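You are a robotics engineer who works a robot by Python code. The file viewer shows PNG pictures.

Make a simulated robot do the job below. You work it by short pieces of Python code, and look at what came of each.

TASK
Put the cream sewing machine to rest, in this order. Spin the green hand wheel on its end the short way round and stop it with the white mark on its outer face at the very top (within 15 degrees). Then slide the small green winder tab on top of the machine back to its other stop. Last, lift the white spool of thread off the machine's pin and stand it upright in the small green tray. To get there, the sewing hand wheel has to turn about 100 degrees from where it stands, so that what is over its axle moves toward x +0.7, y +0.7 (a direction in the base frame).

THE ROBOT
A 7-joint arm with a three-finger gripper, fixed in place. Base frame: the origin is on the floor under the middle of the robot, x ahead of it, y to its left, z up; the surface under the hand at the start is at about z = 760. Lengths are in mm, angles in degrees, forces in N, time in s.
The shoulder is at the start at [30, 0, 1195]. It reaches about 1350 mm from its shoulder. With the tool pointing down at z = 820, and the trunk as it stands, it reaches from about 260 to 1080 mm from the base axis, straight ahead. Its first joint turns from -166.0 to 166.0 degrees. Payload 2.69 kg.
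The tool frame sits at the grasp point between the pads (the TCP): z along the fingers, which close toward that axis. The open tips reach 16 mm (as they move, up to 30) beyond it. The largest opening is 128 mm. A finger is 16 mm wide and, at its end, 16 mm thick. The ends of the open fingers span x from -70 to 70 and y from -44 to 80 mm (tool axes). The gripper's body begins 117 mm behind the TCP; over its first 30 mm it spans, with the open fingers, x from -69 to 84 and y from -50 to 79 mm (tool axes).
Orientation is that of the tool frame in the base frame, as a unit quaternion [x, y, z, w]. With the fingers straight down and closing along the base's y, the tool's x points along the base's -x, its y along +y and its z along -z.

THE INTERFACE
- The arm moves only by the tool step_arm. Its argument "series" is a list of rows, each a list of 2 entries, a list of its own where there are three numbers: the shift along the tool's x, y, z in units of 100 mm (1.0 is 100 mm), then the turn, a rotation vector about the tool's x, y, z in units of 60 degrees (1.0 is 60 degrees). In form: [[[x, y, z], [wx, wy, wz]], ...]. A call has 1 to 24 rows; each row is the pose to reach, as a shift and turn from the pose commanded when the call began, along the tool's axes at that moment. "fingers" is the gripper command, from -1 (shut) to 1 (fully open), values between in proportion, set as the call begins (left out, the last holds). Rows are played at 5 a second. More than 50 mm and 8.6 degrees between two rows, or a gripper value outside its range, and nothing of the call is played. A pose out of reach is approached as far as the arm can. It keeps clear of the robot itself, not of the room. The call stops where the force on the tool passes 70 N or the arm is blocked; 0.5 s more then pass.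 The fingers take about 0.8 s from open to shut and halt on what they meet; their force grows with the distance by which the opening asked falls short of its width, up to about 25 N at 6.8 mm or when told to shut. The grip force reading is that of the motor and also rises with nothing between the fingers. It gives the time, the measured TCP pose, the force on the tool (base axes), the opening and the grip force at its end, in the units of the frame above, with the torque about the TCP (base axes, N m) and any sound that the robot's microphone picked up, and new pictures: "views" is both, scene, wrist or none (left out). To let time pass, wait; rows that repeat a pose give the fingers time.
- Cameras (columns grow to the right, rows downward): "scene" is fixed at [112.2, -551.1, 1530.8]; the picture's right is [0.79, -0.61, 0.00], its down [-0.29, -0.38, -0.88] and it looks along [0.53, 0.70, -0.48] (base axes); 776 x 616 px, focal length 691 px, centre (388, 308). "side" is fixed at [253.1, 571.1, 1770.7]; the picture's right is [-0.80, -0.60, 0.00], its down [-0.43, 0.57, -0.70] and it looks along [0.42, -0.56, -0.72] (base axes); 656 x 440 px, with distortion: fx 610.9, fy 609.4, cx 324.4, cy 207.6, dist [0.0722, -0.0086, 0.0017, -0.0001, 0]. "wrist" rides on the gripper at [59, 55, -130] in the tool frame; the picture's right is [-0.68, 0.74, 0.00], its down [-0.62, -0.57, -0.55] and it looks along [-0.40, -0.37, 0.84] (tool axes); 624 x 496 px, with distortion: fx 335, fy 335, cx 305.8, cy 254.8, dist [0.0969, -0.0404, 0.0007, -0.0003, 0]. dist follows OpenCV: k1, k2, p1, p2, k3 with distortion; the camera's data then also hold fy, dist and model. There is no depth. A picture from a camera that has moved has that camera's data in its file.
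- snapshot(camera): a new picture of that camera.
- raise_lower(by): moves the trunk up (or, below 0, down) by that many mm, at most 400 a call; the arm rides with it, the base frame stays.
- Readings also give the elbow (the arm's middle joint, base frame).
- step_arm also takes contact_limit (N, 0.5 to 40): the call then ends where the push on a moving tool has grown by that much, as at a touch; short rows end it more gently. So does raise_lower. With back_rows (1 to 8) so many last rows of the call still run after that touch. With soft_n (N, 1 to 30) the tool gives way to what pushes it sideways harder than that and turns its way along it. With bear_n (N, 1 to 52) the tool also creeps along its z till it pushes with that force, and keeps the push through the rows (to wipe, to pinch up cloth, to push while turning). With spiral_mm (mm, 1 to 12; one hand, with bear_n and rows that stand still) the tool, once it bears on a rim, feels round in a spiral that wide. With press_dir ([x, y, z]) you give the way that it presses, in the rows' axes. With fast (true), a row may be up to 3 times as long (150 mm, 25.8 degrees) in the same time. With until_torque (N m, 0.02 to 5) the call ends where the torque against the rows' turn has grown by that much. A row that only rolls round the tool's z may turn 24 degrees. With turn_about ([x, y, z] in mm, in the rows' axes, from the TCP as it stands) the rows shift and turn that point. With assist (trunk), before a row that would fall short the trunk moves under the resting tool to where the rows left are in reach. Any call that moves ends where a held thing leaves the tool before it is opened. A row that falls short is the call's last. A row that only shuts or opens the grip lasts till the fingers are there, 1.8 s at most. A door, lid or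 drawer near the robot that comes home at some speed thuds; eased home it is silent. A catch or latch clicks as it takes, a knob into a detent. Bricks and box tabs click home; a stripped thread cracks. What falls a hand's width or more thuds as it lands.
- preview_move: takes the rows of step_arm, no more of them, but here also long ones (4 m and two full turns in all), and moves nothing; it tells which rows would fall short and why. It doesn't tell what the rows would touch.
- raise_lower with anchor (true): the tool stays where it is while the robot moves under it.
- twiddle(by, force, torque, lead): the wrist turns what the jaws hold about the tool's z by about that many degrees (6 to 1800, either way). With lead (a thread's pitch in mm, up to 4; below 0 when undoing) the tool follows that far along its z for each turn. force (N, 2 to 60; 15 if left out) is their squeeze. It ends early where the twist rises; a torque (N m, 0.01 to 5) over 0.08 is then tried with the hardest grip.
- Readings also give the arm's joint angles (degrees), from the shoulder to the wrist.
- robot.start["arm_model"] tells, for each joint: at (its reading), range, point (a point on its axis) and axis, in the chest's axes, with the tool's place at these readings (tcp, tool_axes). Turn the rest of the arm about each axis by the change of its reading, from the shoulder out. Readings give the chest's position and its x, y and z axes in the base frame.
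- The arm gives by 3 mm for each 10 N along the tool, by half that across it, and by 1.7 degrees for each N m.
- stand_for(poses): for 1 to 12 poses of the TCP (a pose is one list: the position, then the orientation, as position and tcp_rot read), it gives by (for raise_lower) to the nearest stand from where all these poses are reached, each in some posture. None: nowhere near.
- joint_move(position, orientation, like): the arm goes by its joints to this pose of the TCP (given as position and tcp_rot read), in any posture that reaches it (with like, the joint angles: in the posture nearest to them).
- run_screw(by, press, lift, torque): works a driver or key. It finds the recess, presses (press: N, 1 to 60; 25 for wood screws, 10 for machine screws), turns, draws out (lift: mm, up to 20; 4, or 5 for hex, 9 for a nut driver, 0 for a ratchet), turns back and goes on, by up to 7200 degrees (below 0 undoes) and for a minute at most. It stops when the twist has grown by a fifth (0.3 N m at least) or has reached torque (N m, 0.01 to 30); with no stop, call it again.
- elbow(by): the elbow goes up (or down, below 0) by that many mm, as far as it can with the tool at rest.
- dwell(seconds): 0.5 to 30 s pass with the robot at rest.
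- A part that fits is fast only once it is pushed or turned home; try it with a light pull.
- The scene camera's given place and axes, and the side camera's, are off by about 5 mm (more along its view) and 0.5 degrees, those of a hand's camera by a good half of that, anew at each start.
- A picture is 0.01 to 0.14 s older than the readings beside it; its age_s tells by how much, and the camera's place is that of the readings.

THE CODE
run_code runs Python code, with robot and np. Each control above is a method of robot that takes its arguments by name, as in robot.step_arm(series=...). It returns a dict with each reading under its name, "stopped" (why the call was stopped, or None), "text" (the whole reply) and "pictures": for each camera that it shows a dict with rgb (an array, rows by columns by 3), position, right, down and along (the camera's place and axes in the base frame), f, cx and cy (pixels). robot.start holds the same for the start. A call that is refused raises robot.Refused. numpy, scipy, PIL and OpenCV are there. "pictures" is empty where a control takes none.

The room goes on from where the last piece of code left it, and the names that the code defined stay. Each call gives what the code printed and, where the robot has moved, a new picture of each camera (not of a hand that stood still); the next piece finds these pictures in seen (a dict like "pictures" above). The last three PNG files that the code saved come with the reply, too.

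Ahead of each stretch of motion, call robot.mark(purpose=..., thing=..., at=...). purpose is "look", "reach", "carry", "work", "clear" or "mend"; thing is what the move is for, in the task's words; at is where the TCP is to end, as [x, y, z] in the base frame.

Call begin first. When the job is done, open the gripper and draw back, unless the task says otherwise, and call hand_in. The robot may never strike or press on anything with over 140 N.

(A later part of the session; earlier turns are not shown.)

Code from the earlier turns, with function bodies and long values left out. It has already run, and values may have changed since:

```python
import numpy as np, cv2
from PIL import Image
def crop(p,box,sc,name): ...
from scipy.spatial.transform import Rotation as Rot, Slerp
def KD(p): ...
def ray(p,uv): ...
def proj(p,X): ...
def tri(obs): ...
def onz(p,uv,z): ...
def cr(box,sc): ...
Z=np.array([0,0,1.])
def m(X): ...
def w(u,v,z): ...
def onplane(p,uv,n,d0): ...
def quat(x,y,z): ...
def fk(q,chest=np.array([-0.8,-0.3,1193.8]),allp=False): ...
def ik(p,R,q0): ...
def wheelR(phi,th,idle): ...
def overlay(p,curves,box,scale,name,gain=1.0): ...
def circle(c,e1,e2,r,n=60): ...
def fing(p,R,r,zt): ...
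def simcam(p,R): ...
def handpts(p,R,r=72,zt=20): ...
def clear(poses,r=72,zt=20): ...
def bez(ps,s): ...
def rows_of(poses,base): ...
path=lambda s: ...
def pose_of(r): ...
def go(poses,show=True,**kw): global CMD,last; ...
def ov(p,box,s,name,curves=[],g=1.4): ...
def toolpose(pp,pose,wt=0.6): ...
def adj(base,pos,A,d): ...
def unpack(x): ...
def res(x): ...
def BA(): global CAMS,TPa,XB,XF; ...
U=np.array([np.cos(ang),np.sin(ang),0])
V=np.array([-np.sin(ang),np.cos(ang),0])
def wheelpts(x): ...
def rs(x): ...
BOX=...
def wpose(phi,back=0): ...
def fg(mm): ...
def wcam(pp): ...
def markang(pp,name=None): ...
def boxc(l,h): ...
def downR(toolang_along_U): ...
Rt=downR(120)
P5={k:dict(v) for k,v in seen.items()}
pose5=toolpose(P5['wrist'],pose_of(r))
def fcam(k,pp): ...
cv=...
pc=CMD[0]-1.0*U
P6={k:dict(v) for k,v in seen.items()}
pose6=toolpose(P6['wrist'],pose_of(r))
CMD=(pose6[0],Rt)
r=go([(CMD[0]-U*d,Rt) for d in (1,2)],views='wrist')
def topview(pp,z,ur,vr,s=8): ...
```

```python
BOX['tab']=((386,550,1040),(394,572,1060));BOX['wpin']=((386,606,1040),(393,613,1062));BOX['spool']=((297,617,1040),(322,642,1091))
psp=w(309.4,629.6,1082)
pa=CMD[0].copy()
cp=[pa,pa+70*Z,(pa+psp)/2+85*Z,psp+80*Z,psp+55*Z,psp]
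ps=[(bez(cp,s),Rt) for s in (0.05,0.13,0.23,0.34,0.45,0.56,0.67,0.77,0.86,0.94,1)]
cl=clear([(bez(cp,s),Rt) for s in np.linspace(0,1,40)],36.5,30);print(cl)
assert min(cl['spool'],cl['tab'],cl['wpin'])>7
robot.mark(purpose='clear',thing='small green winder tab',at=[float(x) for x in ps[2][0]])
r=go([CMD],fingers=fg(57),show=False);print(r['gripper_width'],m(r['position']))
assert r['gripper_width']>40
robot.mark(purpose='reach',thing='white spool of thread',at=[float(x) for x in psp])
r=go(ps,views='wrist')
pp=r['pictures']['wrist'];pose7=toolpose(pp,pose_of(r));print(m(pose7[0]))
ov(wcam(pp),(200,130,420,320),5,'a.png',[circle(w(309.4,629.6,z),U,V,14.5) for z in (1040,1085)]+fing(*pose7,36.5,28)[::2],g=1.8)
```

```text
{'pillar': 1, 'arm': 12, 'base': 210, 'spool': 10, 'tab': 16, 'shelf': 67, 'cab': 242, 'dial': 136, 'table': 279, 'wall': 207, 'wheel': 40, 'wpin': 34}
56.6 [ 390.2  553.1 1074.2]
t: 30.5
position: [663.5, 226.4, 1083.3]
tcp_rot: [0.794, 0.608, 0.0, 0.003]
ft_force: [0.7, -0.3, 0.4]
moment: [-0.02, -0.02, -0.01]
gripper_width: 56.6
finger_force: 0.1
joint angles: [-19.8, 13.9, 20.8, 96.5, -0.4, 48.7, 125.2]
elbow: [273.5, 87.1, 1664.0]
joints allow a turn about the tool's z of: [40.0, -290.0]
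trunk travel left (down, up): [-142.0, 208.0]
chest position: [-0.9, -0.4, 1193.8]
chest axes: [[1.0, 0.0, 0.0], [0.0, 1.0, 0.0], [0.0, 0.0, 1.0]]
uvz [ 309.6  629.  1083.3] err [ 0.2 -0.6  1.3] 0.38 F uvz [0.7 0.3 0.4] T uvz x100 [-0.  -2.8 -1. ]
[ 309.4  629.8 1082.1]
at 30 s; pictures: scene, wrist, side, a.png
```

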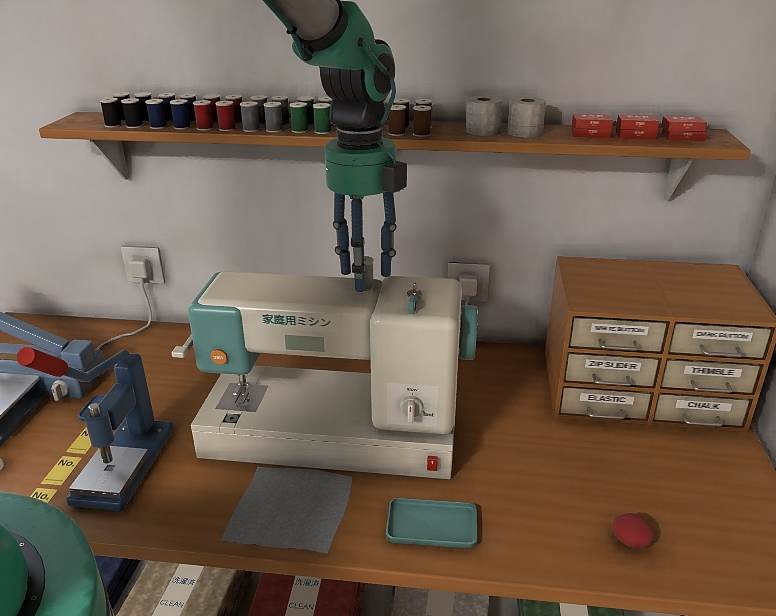

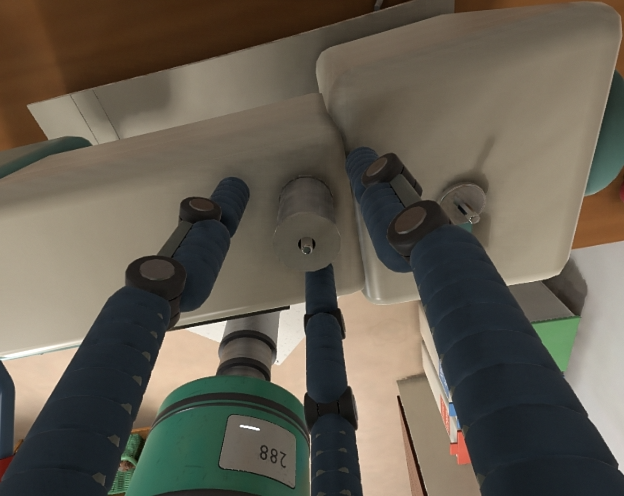

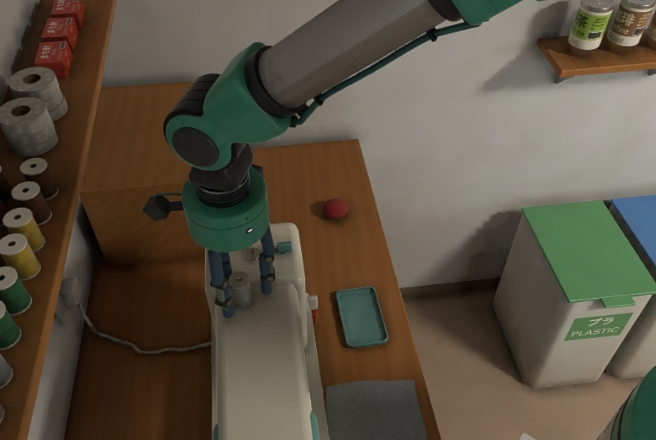

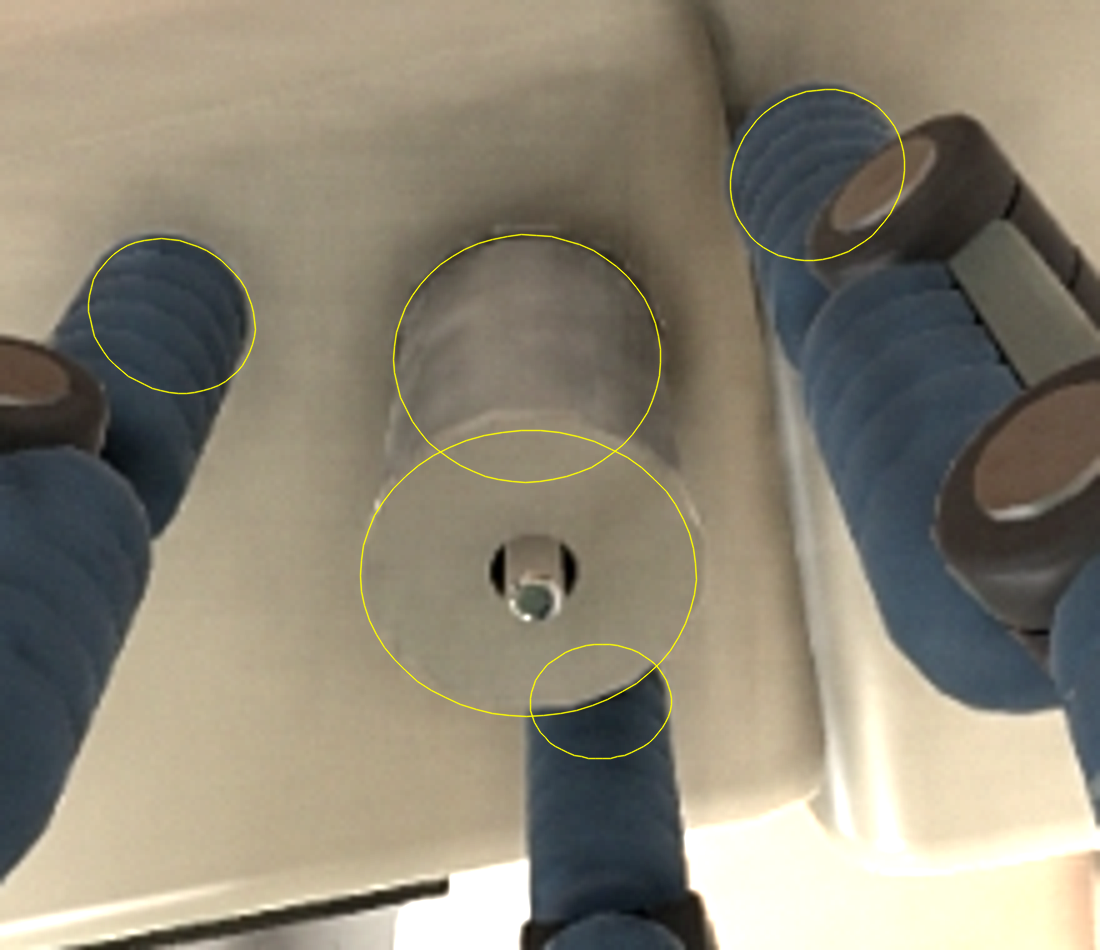

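```python
P7={k:dict(v) for k,v in seen.items()}
r=go([CMD],fingers=fg(21))
assert 24<r['gripper_width']<33 and np.linalg.norm(r['ft_force'])<8
ptray=w(435,420,765+42)
robot.mark(purpose='carry',thing='white spool of thread',at=[float(x) for x in ptray])
r=go([(psp+Z*d,Rt) for d in (4,11,20,30,41,53,66)])
Image.fromarray(topview(P7['wrist'],1044.5,(285,425),(592,632))).save('a.png')
```

```text
t: 31.9
position: [663.2, 226.6, 1083.3]
tcp_rot: [0.794, 0.608, 0.0, 0.003]
ft_force: [1.8, -2.0, 0.1]
mean force: [0.26, -0.57, -0.07]
moment: [0.02, 0.0, 0.01]
gripper_width: 26.7
finger_force: 14.8
joint angles: [-19.8, 13.9, 20.8, 96.5, -0.4, 48.7, 125.2]
elbow: [273.5, 87.1, 1664.0]
joints allow a turn about the tool's z of: [40.0, -290.0]
trunk travel left (down, up): [-142.0, 208.0]
chest position: [-0.7, -0.4, 1193.8]
chest axes: [[1.0, 0.0, -0.0002], [0.0, 1.0, 0.0], [0.0002, 0.0, 1.0]]
uvz [ 309.3  628.9 1083.3] err [-0.1 -0.7  1.3] 0.38 F uvz [ 2.7 -0.1  0.1] T uvz x100 [1.4 1.4 1. ]
t: 33.8
position: [665.3, 227.2, 1148.2]
tcp_rot: [0.794, 0.608, 0.0, 0.002]
ft_force: [0.0, 0.6, -0.3]
moment: [0.0, 0.01, 0.03]
gripper_width: 26.7
finger_force: 14.7
joint angles: [-19.8, 11.4, 18.2, 95.2, -0.4, 55.1, 125.1]
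elbow: [244.4, 78.8, 1682.6]
joints allow a turn about the tool's z of: [40.0, -290.0]
trunk travel left (down, up): [-142.0, 208.0]
chest position: [-0.4, -0.2, 1193.8]
chest axes: [[1.0, 0.0, -0.0005], [0.0, 1.0, -0.0001], [0.0005, 0.0001, 1.0]]
uvz [ 310.3  630.8 1148.2] err [0.9 1.2 0.2] 0.28 F uvz [-0.4  0.4 -0.3] T uvz x100 [-0.7  0.7  3. ]
at 34 s; pictures: scene, wrist, side, a.png
```

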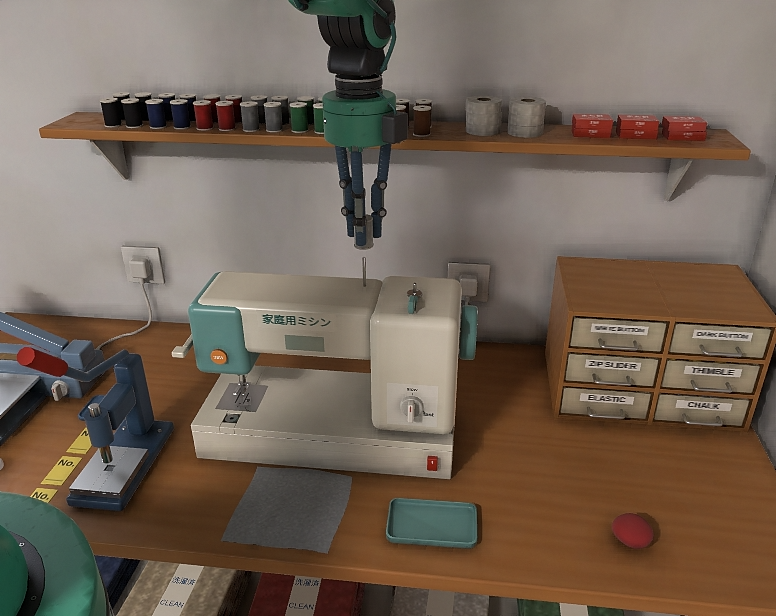

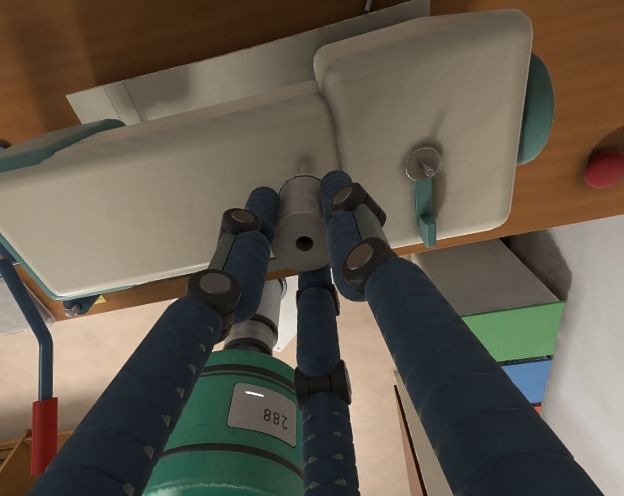

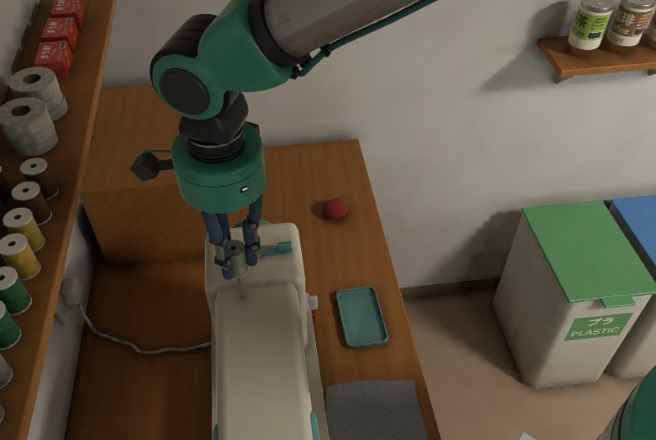

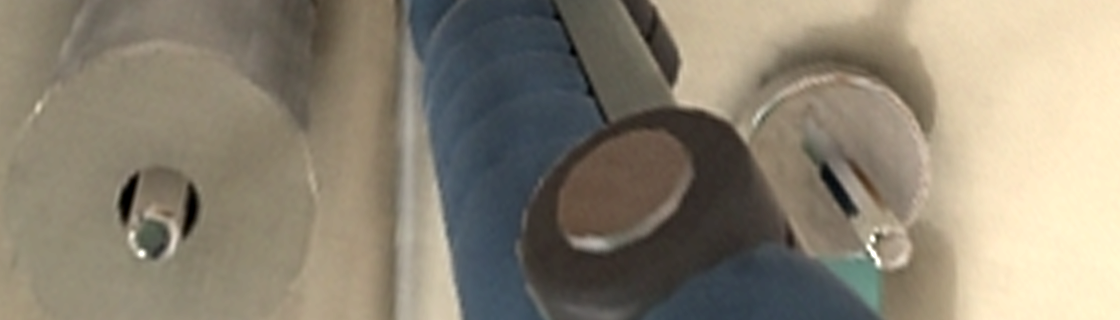

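```python
Rtr=downR(92);ph=w(435,419,823);pa=CMD[0].copy()
sl=Slerp([0,1],Rot.from_matrix([Rt,Rtr]))
cp=[pa,w(370,480,1170),w(435,400,1110),w(435,419,940),ph]
pf=lambda s:(bez(cp,s),sl(min(1,s/0.7)).as_matrix())
BOX['spool']=((306,626,1040),(313,633,1091))
cl=clear([pf(s) for s in np.linspace(0,1,50)],22,43);print(cl)
ss=[0.02,0.06,0.115,0.18,0.25,0.325,0.40,0.48,0.56,0.64,0.72,0.80,0.87,0.93,0.975,1]
ps=[pf(s) for s in ss]
pv=robot.preview_move(series=rows_of(ps+[(ph-25*Z,Rtr)],CMD))['text'];print(pv)
assert 'every row' in pv and min(cl['pillar'],cl['dial'],cl['tab'])>18
r=go(ps)
```

```text
{'pillar': 32, 'arm': 63, 'base': 64, 'spool': 15, 'tab': 42, 'shelf': 67, 'cab': 223, 'dial': 53, 'table': 15, 'wall': 207, 'wheel': 57, 'wpin': 57}
every row is in reach
t: 37.3
position: [604.0, -12.4, 824.3]
tcp_rot: [0.917, 0.399, -0.001, 0.003]
ft_force: [0.1, 0.4, 0.3]
moment: [0.05, 0.01, 0.05]
gripper_width: 26.7
finger_force: 14.9
joint angles: [1.0, 20.7, 36.3, 102.4, -0.9, 20.6, 132.9]
elbow: [383.4, -7.0, 1564.3]
joints allow a turn about the tool's z of: [40.0, -300.0]
trunk travel left (down, up): [-142.0, 208.0]
chest position: [-0.8, -0.4, 1193.8]
chest axes: [[1.0, 0.0, -0.0001], [0.0, 1.0, 0.0], [0.0001, 0.0, 1.0]]
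uvz [436.2 417.9 824.3] err [ 1.2 -1.1  1.3] 0.36 F uvz [-0.2  0.4  0.3] T uvz x100 [2.8 4.2 5. ]
at 37 s; pictures: scene, wrist, side
```

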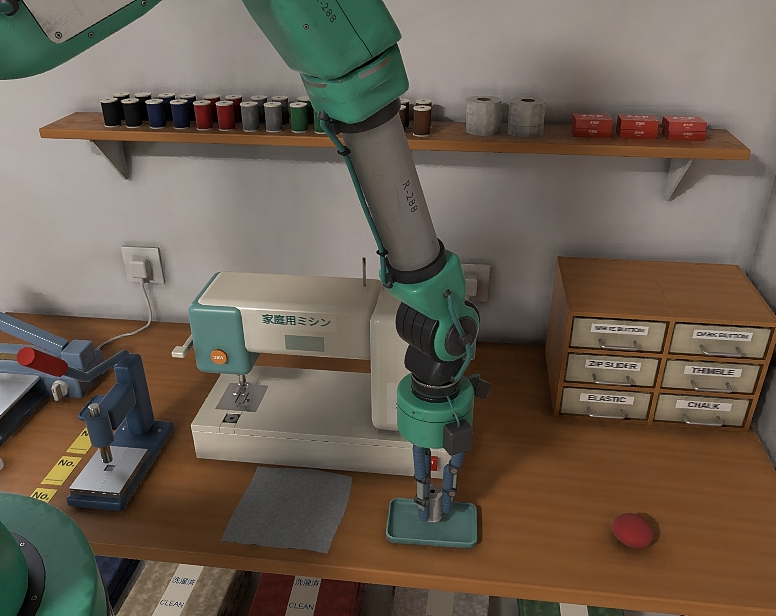

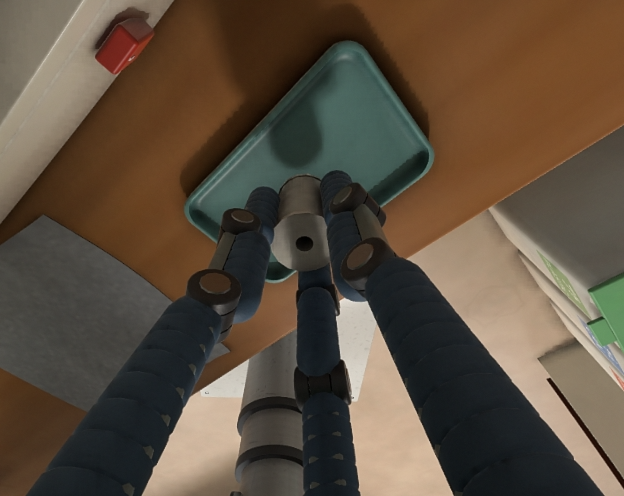

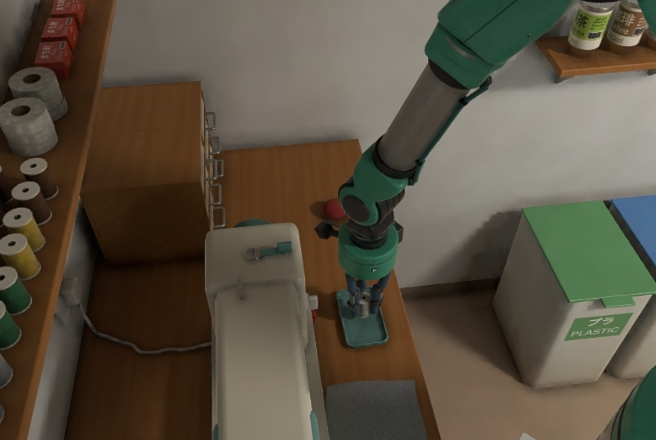

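```python
r=go([(ph-Z*d,Rtr) for d in (4,8,11,13,15,17,19,21,23,25)],contact_limit=3.5)
```

```text
t: 39.7
position: [604.4, -12.9, 805.1]
tcp_rot: [0.917, 0.399, 0.0, 0.003]
ft_force: [-0.2, -0.7, 1.4]
moment: [0.02, 0.01, 0.0]
gripper_width: 26.7
finger_force: 14.9
joint angles: [1.0, 22.4, 37.1, 101.3, -1.0, 19.2, 132.9]
elbow: [393.4, -5.8, 1549.6]
joints allow a turn about the tool's z of: [40.0, -300.0]
trunk travel left (down, up): [-142.0, 208.0]
chest position: [-0.8, -0.4, 1193.8]
chest axes: [[1.0, 0.0, -0.0001], [0.0, 1.0, 0.0], [0.0001, 0.0, 1.0]]
stopped in row 9: the force on the tool changed by as much as was asked; the commanded pose now lies on the row's line, as far along as the tool got
uvz [436.9 417.9 805.1] err [ 1.9 -1.1  7.1] 0.34 F uvz [ 0.4 -0.6  1.4] T uvz x100 [0.7 2.1 0. ]
at 40 s; pictures: scene, wrist, side
```

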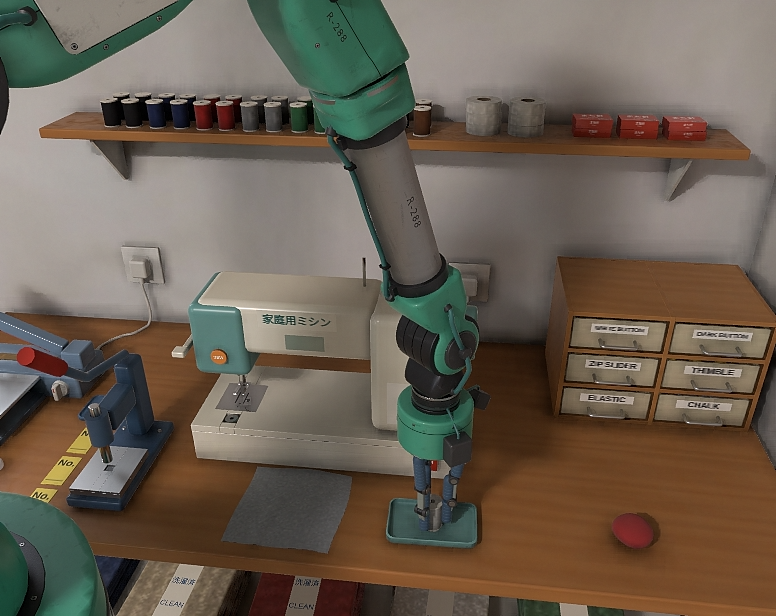

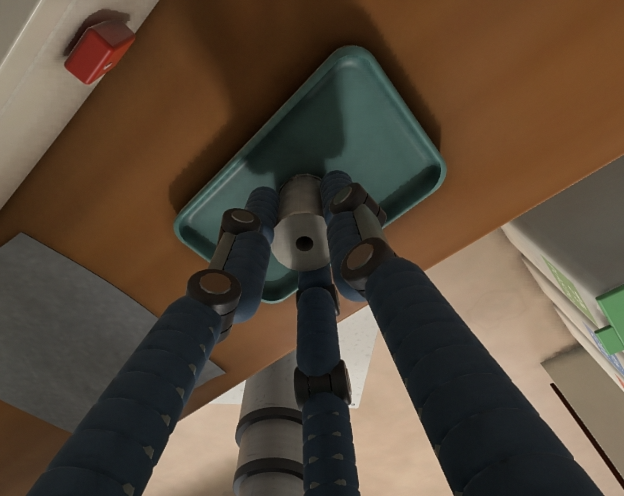

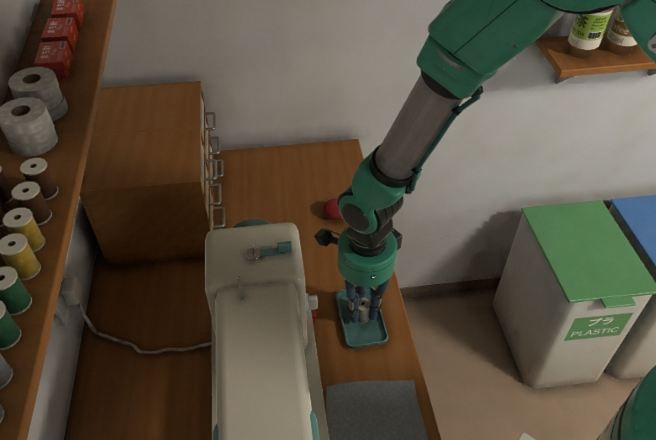

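```python
CMD=(CMD[0],Rtr)
mk=[w(486,609.6,1018),w(486,609.6,980)]
for tgt in [(500,430,1000),(510,440,1040),(520,450,1080)]:
  for tilt in (0,15,25,35):
    for yaw in (0,-15):
        R=(Rot.from_rotvec(U*np.radians(tilt))*Rot.from_rotvec(Z*np.radians(yaw))).as_matrix()@Rtr
        cm=simcam(w(*tgt),R);d=m(cm['position']-mk[0])
        print(tgt,tilt,yaw,proj(cm,mk+[w(436,418,790)]).ravel(),np.degrees(np.arcsin(d[0]/np.linalg.norm(d))).round(),min(clear([(w(*tgt),R)]).values()))
```

```text
(500, 430, 1000) 0 0 [ 174.1  153.1  -84.1 -114.3  266.7  181.8] 22.0 26
(500, 430, 1000) 0 -15 [-164.9   47.3 -136.8    0.3  280.8  189.8] 25.0 22
(500, 430, 1000) 15 0 [ -73.9 -119.5    8.2  -88.7  300.2  221. ] 19.0 33
(500, 430, 1000) 15 -15 [-113.5    0.2  -16.9   14.   321.9  219.7] 21.0 29
(500, 430, 1000) 25 0 [ -6.6 -96.4  75.8 -46.1 320.  247.6] 17.0 35
(500, 430, 1000) 25 -15 [-32.5  10.7  53.   33.4 347.4 241.3] 20.0 33
(500, 430, 1000) 35 0 [ 63.  -54.7 131.6  -4.7 338.3 275.4] 16.0 38
(500, 430, 1000) 35 -15 [ 39.7  29.4 111.3  54.4 371.9 264.8] 18.0 36
(510, 440, 1040) 0 0 [-89.7 -83.9 -16.2 -73.1 269.8 180.8] 22.0 23
(510, 440, 1040) 0 -15 [-110.8   39.6  -33.1   33.7  285.6  187.8] 25.0 27
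(510, 440, 1040) 15 0 [ 18.3 -45.5  84.9 -15.5 305.2 223.1] 19.0 26
(510, 440, 1040) 15 -15 [  2.6  49.5  68.8  57.8 329.2 220.3] 22.0 30
(510, 440, 1040) 25 0 [ 81.3  -9.9 137.5  21.6 326.1 251.9] 18.0 29
(510, 440, 1040) 25 -15 [ 65.8  63.8 123.3  76.2 356.4 243.9] 20.0 34
(510, 440, 1040) 35 0 [133.1  24.7 180.4  55.6 345.7 281.9] 17.0 37
(510, 440, 1040) 35 -15 [119.   80.3 169.2  95.1 382.9 269.6] 19.0 42
(520, 450, 1080) 0 0 [ -1.2 -30.1  52.1 -21.4 272.4 179.9] 22.0 33
(520, 450, 1080) 0 -15 [ -9.1  67.7  41.4  61.2 289.4 186.1] 24.0 41
(520, 450, 1080) 15 0 [ 92.2  18.2 136.1  34.3 309.2 224.8] 20.0 44
(520, 450, 1080) 15 -15 [ 82.6  85.5 126.5  87.8 335.1 220.9] 22.0 52
(520, 450, 1080) 25 0 [140.8  49.5 179.2  67.6 331.1 255.3] 18.0 53
(520, 450, 1080) 25 -15 [132.2 100.4 172.1 106.2 363.8 246. ] 21.0 62
(520, 450, 1080) 35 0 [180.9  79.  214.8  98.2 351.7 287.3] 18.0 64
(520, 450, 1080) 35 -15 [174.7 116.3 211.4 124.7 392.  273.6] 20.0 72
at 40 s; pictures: none, as the robot has not moved
```

```python
pe=w(520,440,1075);Re=(Rot.from_rotvec(U*np.radians(18))*Rot.from_rotvec(Z*np.radians(-10))).as_matrix()@Rtr
pa=CMD[0].copy();sl=Slerp([0,1],Rot.from_matrix([Rtr,Re]))
cp=[pa+60*Z,pa+170*Z,pe]
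up=[(pa+Z*d,Rtr) for d in (10,32,60)]
ps=[(bez(cp,s),sl(s).as_matrix()) for s in (0.13,0.3,0.47,0.64,0.8,0.93,1)]
print(clear(up,37,30),clear(ps,72,18))
assert min(clear(ps,72,18).values())>15
robot.mark(purpose='clear',thing='white spool of thread',at=[float(x) for x in pe])
r=go([CMD],fingers=fg(57),show=False);print(r['gripper_width']);assert r['gripper_width']>45
r=go(up,show=False);assert not r['stopped']
r=go(ps,fingers=1,views='both')
pp=r['pictures']['wrist'];print(markang(pp,'a.png'))
ov(r['pictures']['scene'],(340,240,520,560),3.5,'b.png')
```

```text
{'pillar': 34, 'arm': 105, 'base': 53, 'spool': 172, 'tab': 73, 'shelf': 321, 'cab': 222, 'dial': 43, 'table': 20, 'wall': 436, 'wheel': 58, 'wpin': 126} {'pillar': 27, 'arm': 83, 'base': 57, 'spool': 163, 'tab': 60, 'shelf': 301, 'cab': 233, 'dial': 16, 'table': 108, 'wall': 429, 'wheel': 61, 'wpin': 110}
56.8
t: 43.8
position: [676.2, -53.1, 1076.4]
tcp_rot: [0.936, 0.314, 0.142, -0.067]
ft_force: [0.0, -0.2, -0.4]
moment: [0.01, 0.04, -0.01]
gripper_width: 127.5
finger_force: 0.0
joint angles: [11.1, 4.7, 28.1, 103.1, 25.4, 36.2, 112.3]
elbow: [235.0, -40.2, 1676.9]
joints allow a turn about the tool's z of: [60.0, -290.0]
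trunk travel left (down, up): [-142.0, 208.0]
chest position: [-0.8, -0.4, 1193.8]
chest axes: [[1.0, 0.0, -0.0001], [0.0, 1.0, 0.0], [0.0001, 0.0, 1.0]]
uvz [ 516.1  440.1 1076.4] err [-3.9  0.1  1.4] 0.41 F uvz [ 0.1 -0.1 -0.4] T uvz x100 [-2.1  3.5 -1. ]
(np.float64(4.158448467807005), np.float64(2.995051455016587), array([0.3, 4.3]))
at 44 s; pictures: scene, wrist, side, a.png, b.png
```

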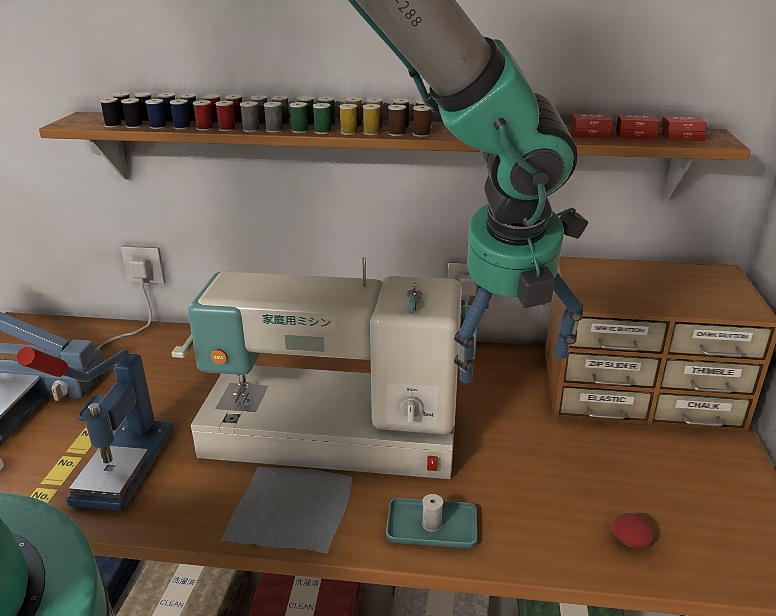

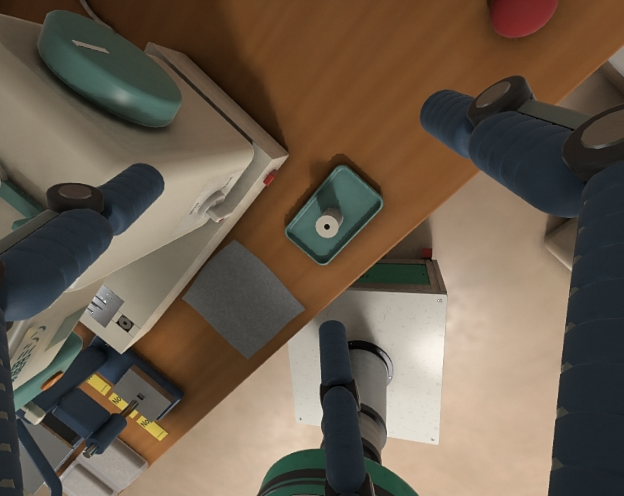

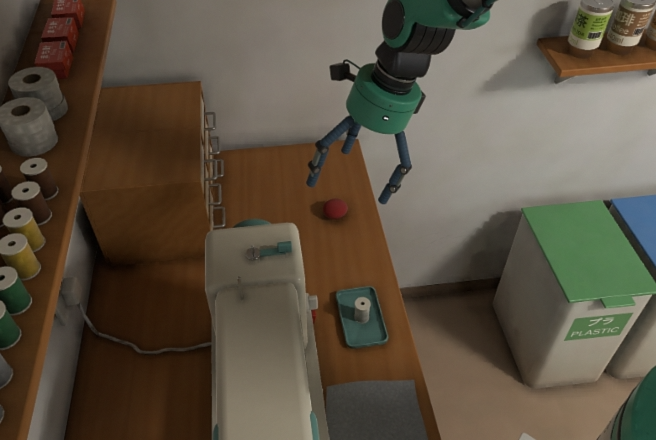

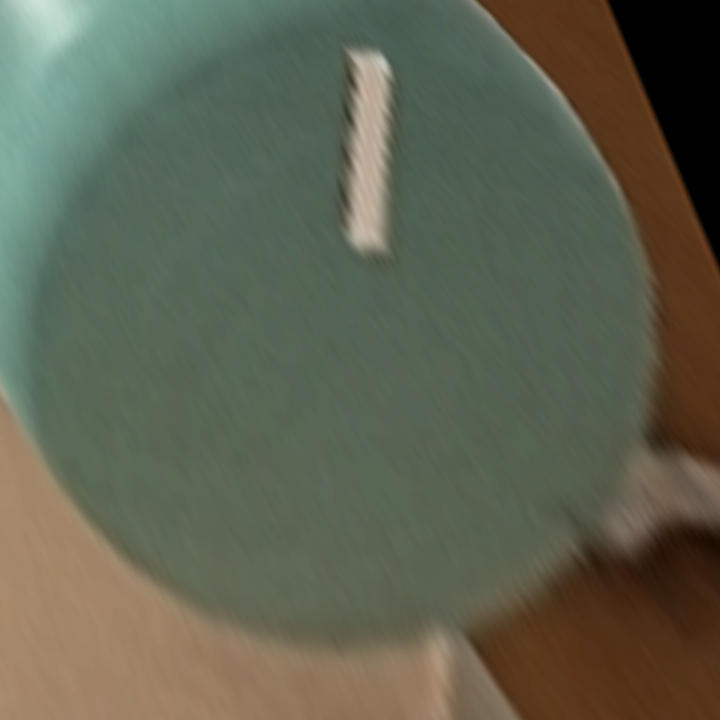

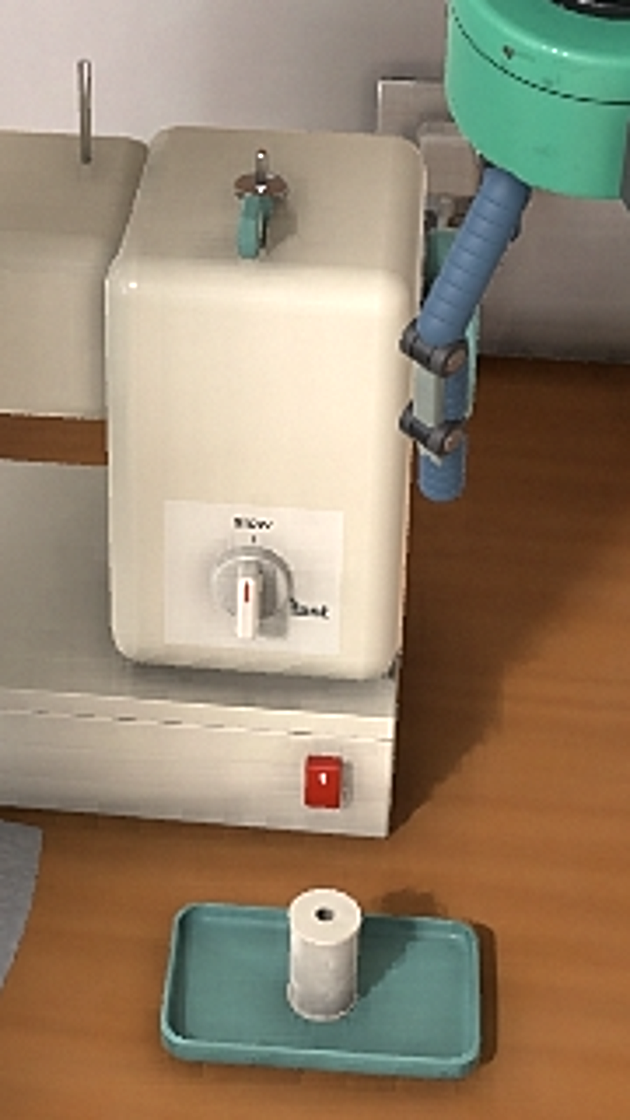

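Request:
hand_in()

```text
Handed in.
```

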